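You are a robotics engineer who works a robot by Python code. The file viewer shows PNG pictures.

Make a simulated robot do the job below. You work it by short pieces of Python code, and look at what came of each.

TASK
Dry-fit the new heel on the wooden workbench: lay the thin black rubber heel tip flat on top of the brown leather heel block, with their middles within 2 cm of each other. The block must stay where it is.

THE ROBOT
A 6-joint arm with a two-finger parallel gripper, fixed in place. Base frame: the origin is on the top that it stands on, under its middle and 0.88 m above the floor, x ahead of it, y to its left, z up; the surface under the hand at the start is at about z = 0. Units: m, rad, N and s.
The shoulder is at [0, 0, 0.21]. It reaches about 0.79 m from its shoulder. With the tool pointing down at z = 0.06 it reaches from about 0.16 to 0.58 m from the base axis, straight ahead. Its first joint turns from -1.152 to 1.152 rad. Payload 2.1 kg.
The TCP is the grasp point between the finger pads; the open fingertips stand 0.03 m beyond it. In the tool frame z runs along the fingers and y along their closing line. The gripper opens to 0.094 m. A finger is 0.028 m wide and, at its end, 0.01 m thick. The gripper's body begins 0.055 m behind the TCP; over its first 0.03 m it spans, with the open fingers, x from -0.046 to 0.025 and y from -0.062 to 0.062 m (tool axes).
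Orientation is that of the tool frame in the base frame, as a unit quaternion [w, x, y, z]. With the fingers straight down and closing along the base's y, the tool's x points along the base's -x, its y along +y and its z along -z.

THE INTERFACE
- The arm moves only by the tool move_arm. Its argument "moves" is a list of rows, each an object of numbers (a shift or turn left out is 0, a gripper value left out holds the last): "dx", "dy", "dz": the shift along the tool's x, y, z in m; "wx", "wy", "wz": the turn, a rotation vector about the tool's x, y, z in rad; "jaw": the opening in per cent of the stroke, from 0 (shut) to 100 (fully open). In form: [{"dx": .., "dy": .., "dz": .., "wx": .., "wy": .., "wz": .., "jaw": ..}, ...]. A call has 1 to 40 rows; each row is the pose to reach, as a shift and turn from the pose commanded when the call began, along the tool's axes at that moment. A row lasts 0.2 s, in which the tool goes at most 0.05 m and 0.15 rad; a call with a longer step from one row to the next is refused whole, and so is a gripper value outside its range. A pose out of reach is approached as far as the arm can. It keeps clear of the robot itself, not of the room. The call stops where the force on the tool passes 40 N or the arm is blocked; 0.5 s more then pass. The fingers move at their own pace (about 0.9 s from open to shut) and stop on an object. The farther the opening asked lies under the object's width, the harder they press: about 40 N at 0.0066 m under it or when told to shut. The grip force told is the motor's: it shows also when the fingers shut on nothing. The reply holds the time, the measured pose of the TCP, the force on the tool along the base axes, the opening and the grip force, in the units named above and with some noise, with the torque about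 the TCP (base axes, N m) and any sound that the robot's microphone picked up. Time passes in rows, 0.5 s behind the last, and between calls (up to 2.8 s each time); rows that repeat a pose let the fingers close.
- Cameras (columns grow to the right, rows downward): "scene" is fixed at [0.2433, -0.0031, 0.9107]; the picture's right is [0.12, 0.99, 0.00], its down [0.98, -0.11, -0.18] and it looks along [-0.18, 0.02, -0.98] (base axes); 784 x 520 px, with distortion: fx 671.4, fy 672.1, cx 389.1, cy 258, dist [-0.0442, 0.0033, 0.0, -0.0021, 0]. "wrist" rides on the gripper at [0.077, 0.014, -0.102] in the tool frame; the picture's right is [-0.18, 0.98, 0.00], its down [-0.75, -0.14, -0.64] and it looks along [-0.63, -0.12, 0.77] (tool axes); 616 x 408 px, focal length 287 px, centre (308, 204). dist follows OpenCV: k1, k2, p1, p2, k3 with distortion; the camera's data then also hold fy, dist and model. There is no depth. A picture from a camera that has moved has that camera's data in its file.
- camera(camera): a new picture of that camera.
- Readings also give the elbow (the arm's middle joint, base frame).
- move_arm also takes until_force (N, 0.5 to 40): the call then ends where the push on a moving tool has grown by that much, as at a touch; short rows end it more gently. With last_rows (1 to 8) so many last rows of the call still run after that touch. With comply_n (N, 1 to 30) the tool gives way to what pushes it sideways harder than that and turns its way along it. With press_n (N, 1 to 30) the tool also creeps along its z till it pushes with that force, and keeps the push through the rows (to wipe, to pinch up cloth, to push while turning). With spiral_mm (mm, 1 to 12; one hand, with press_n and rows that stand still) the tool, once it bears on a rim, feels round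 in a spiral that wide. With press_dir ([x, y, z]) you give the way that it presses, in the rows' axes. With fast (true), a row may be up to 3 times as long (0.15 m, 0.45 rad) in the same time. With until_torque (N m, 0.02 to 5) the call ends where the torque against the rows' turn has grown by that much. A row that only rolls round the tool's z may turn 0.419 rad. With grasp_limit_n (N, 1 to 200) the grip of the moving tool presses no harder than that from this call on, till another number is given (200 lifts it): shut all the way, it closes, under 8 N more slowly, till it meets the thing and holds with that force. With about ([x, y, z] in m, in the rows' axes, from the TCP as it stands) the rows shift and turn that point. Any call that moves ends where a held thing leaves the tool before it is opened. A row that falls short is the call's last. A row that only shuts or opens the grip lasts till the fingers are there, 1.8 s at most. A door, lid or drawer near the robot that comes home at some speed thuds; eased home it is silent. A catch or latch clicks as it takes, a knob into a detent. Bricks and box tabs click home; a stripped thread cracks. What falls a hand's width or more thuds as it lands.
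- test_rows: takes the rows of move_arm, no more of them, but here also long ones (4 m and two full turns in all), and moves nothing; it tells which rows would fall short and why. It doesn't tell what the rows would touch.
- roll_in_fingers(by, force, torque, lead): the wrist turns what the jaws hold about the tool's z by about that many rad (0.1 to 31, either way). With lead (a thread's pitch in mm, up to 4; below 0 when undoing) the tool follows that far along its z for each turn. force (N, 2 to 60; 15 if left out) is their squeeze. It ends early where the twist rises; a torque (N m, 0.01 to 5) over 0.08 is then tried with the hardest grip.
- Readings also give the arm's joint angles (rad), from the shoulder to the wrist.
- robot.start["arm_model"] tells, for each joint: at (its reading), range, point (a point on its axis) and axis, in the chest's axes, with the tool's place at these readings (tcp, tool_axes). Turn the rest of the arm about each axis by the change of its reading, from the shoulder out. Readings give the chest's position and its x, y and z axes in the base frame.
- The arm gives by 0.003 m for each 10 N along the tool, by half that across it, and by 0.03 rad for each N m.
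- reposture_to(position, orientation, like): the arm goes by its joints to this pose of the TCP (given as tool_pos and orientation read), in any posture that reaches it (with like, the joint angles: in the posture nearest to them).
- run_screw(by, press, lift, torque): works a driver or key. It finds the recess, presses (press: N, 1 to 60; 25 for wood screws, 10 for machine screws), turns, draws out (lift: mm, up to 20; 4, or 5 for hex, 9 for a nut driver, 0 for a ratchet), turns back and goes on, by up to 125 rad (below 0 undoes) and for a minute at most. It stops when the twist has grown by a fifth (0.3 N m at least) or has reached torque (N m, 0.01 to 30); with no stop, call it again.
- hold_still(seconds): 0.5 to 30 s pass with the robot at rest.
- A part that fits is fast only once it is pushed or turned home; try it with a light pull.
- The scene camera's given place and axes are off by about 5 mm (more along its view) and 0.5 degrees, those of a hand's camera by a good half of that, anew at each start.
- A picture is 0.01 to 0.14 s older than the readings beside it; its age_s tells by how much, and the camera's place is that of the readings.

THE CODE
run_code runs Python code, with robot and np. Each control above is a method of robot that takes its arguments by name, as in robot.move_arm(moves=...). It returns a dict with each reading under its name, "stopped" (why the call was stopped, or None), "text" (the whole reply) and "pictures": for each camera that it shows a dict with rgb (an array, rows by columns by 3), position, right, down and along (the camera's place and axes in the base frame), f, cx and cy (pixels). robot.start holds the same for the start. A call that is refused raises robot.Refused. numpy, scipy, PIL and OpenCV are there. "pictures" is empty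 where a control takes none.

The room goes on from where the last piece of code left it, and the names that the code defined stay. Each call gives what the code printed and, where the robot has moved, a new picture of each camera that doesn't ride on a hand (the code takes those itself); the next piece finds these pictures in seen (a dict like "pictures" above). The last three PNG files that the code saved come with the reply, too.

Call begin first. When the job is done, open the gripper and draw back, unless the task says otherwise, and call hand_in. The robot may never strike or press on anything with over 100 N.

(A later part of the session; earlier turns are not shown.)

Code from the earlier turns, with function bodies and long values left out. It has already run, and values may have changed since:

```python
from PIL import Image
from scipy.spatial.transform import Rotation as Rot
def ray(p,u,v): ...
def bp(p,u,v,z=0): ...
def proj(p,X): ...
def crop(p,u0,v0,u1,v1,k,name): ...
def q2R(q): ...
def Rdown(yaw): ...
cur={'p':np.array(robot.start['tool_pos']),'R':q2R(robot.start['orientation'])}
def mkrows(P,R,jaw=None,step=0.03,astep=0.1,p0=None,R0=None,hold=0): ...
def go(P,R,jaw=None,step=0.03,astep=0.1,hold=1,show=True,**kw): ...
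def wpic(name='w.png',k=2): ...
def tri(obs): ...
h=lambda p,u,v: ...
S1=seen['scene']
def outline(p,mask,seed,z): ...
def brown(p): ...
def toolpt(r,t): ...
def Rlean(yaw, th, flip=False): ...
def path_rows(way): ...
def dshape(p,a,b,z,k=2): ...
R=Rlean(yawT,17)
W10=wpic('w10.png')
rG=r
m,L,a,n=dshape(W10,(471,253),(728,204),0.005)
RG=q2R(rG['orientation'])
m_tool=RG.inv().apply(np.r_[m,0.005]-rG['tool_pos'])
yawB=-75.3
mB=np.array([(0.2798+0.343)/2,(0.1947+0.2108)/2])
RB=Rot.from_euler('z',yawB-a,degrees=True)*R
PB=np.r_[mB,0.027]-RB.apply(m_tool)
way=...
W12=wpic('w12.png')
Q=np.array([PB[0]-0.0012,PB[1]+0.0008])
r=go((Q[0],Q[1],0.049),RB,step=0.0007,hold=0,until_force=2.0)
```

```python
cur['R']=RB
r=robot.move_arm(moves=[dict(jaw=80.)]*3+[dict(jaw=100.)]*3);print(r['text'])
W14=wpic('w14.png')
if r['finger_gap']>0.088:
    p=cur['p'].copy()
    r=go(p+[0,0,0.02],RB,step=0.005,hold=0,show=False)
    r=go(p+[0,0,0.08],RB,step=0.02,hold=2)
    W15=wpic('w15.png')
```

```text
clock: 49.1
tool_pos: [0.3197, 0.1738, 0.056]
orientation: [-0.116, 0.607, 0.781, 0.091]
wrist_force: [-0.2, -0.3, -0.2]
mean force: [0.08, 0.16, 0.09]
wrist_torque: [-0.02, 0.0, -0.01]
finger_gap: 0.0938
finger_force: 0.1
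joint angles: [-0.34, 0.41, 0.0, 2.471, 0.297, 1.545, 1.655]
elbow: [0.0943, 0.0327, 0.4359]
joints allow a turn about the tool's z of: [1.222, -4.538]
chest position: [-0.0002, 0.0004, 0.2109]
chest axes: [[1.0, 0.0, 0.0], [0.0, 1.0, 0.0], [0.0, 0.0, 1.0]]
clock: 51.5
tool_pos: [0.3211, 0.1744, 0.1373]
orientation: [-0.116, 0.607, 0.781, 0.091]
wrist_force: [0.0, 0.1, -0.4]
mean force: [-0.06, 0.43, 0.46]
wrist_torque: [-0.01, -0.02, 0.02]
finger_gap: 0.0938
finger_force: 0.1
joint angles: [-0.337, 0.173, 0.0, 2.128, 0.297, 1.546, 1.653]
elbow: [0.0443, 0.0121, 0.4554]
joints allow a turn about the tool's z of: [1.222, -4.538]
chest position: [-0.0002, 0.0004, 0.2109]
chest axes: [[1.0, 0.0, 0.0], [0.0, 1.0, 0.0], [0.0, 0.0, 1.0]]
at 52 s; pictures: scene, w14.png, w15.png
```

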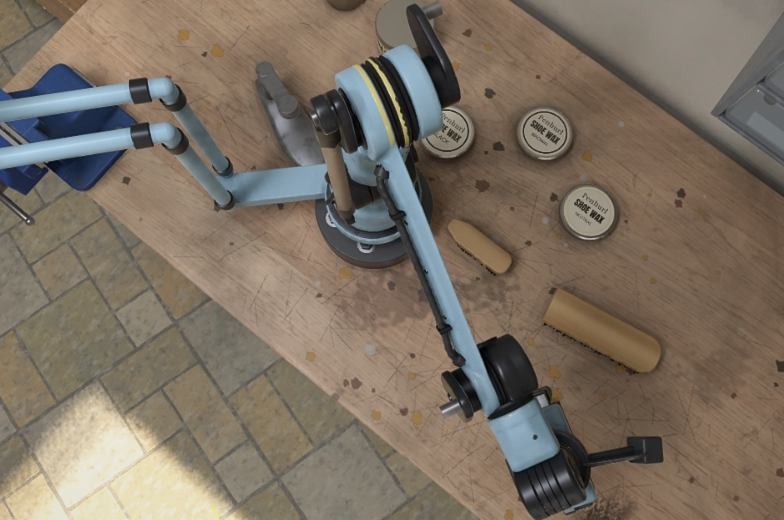

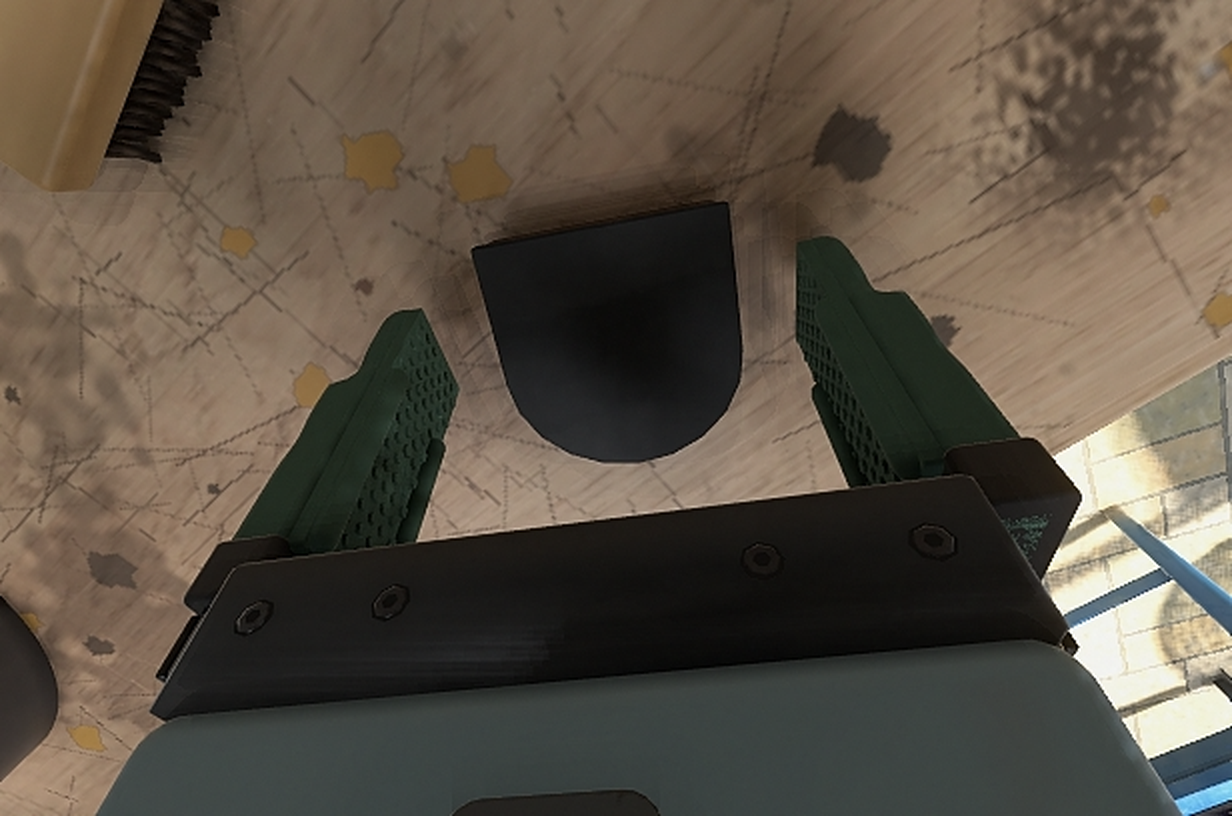

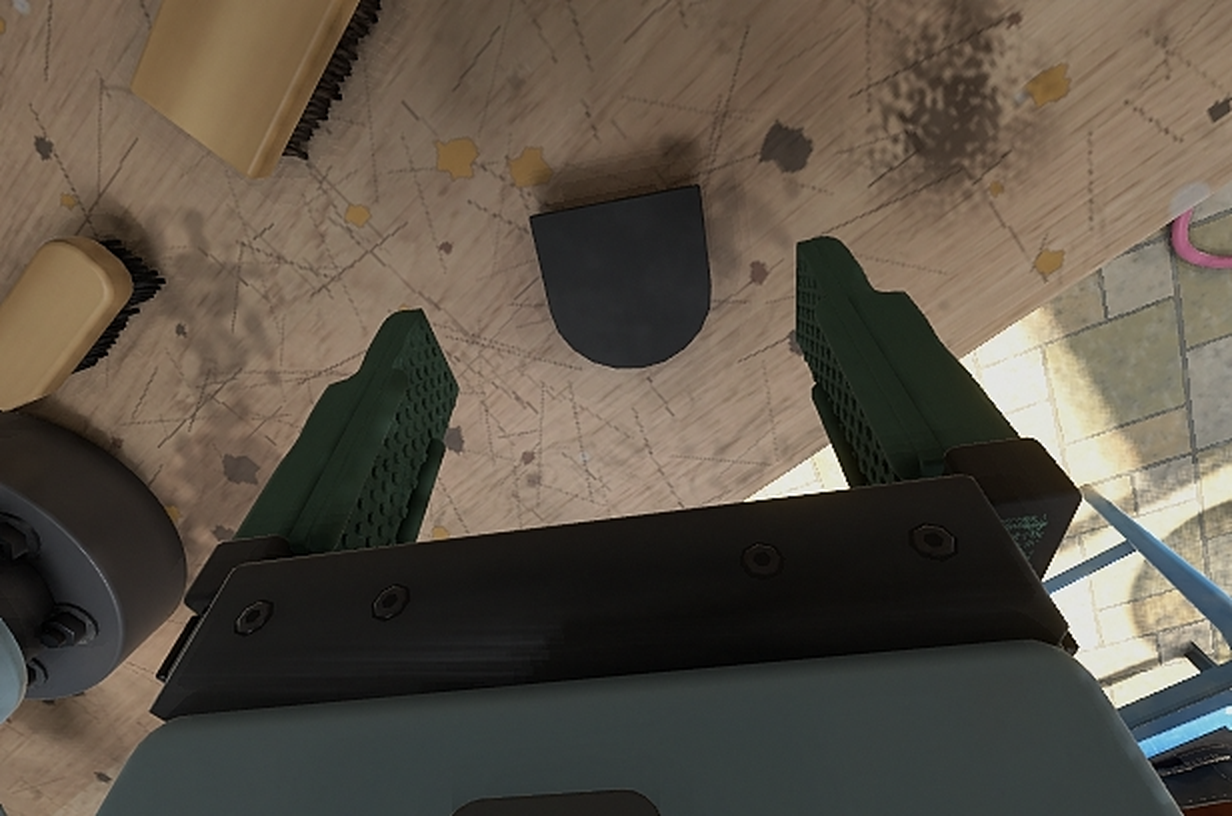

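```python
r=go((0.29,0.10,0.17),Rdown(-20),show=False);print(r['stopped'])
r=go((0.24,0.03,0.15),Rdown(30),hold=2);
robot.hold_still(seconds=2)
W16=wpic('w16.png')
S5=robot.camera(camera='scene')['pictures']['scene']
a_=np.hstack([S1['rgb'][385:475,490:590],S5['rgb'][385:475,490:590]])
Image.fromarray(a_).resize((1400,630),Image.BICUBIC).save('a.png')
Pb,cb,rb=outline(S1,brown(S1),(535,432),0.022)
a=S5['rgb'].astype(int)
Pt,ct,rt=outline(S5,(a.max(2)<70)&(a[...,0]-a[...,2]<12),(537,432),0.027)
print(cb,rb,ct,rt,np.linalg.norm(cb-ct))
u,v=proj(W16,[0.3196,0.1724,0.015]).astype(int);print(u,v)
crop(W16,max(u-70,0),max(v-60,0),u+70,v+60,7,'b.png')
```

```text
None
clock: 56.5
tool_pos: [0.2408, 0.03, 0.1505]
orientation: [0.002, -0.26, 0.966, 0.003]
wrist_force: [-0.4, 0.1, 0.2]
mean force: [-0.2, -0.09, 0.37]
wrist_torque: [0.02, -0.05, 0.0]
finger_gap: 0.0938
finger_force: 0.1
joint angles: [-0.117, -0.356, 0.0, 1.974, 0.007, 1.571, -0.408]
elbow: [-0.0885, -0.0076, 0.4452]
joints allow a turn about the tool's z of: [3.316, -2.618]
chest position: [-0.0002, 0.0004, 0.2109]
chest axes: [[1.0, 0.0, 0.0], [0.0, 1.0, 0.0], [0.0, 0.0, 1.0]]
[0.32841618 0.17710744] ((329.10345458984375, 174.56539916992188), (65.63787841796875, 67.63179779052734), 13.814384460449219) [0.32910034 0.17893683] ((329.8484802246094, 176.36618041992188), (65.48210144042969, 66.78263854980469), 14.375638961791992) 0.0019531397378074002
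407 204
at 59 s; pictures: scene, w16.png, a.png, b.png
```

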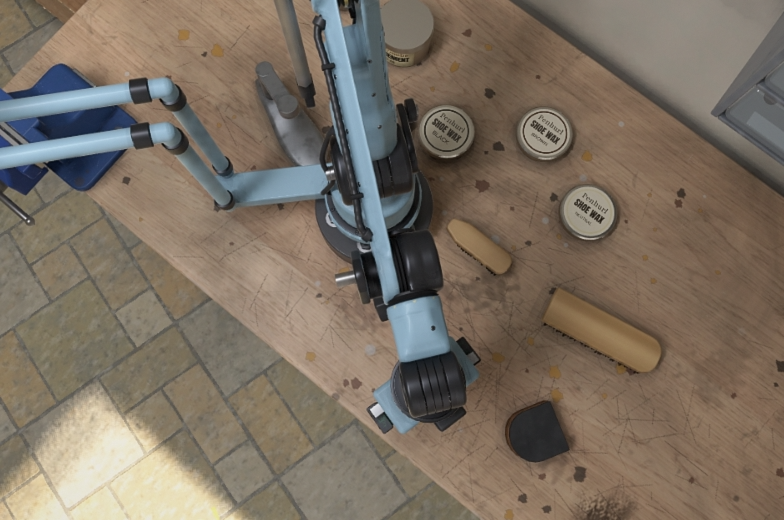

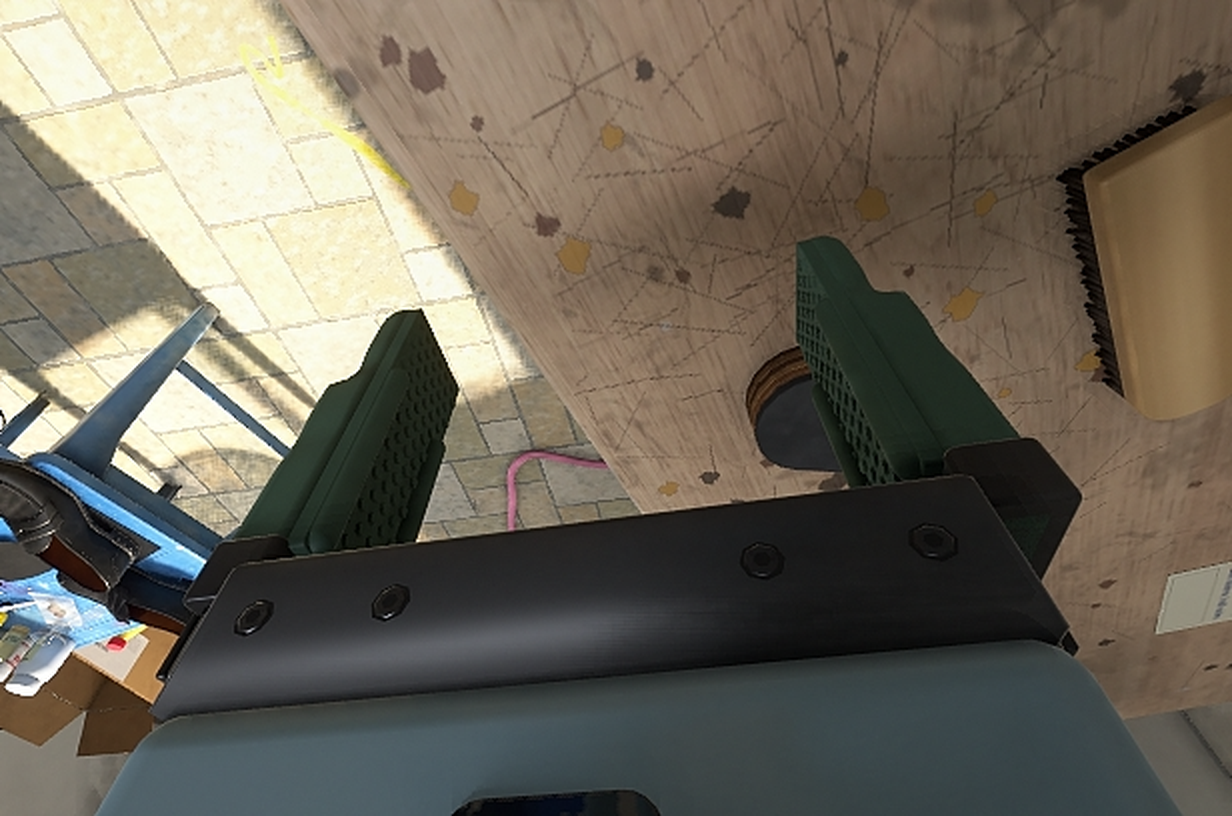

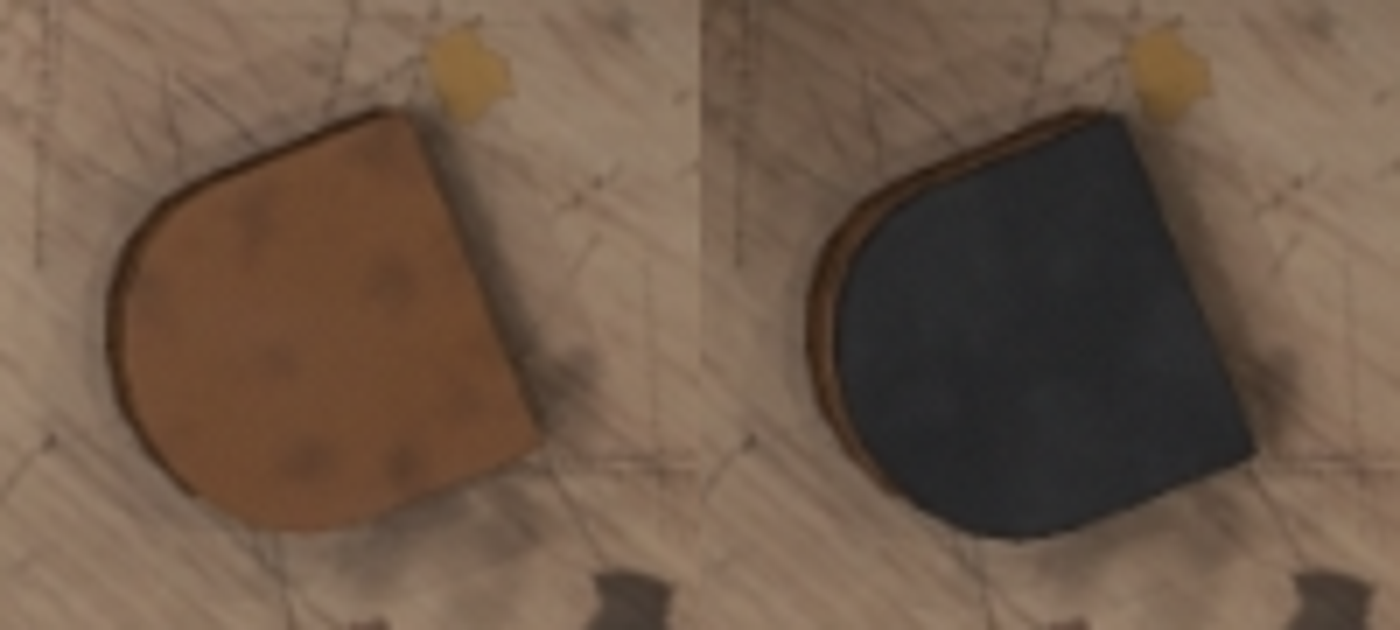

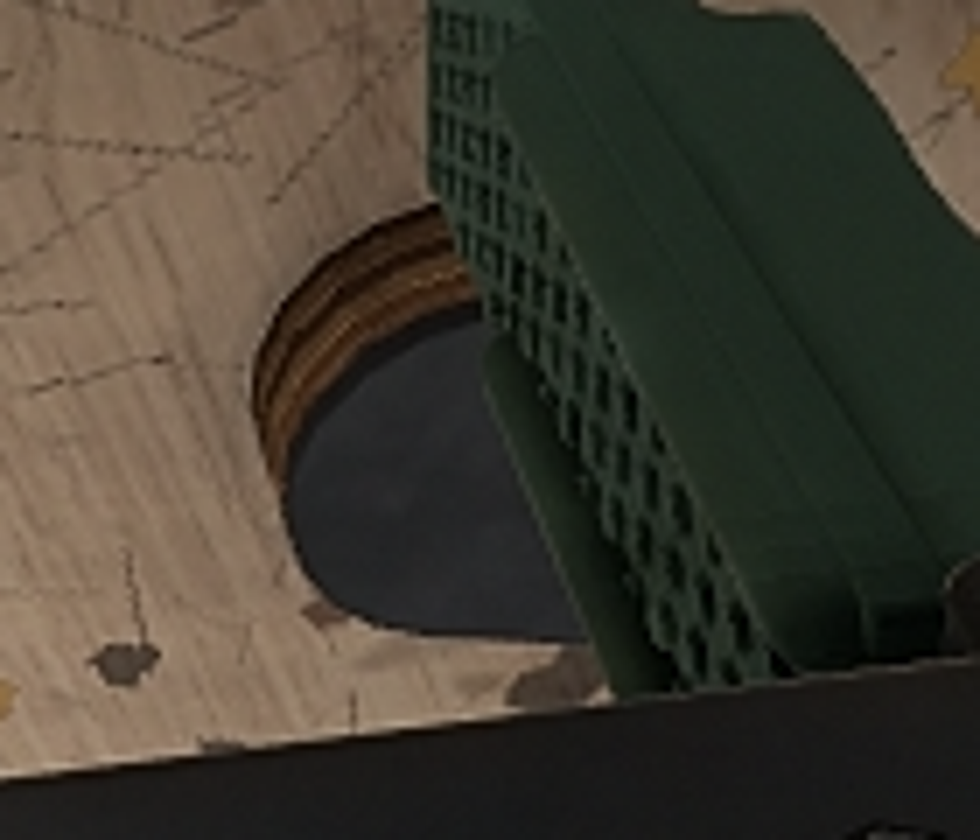

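Request:
hand_in()

```text
Handed in.
```

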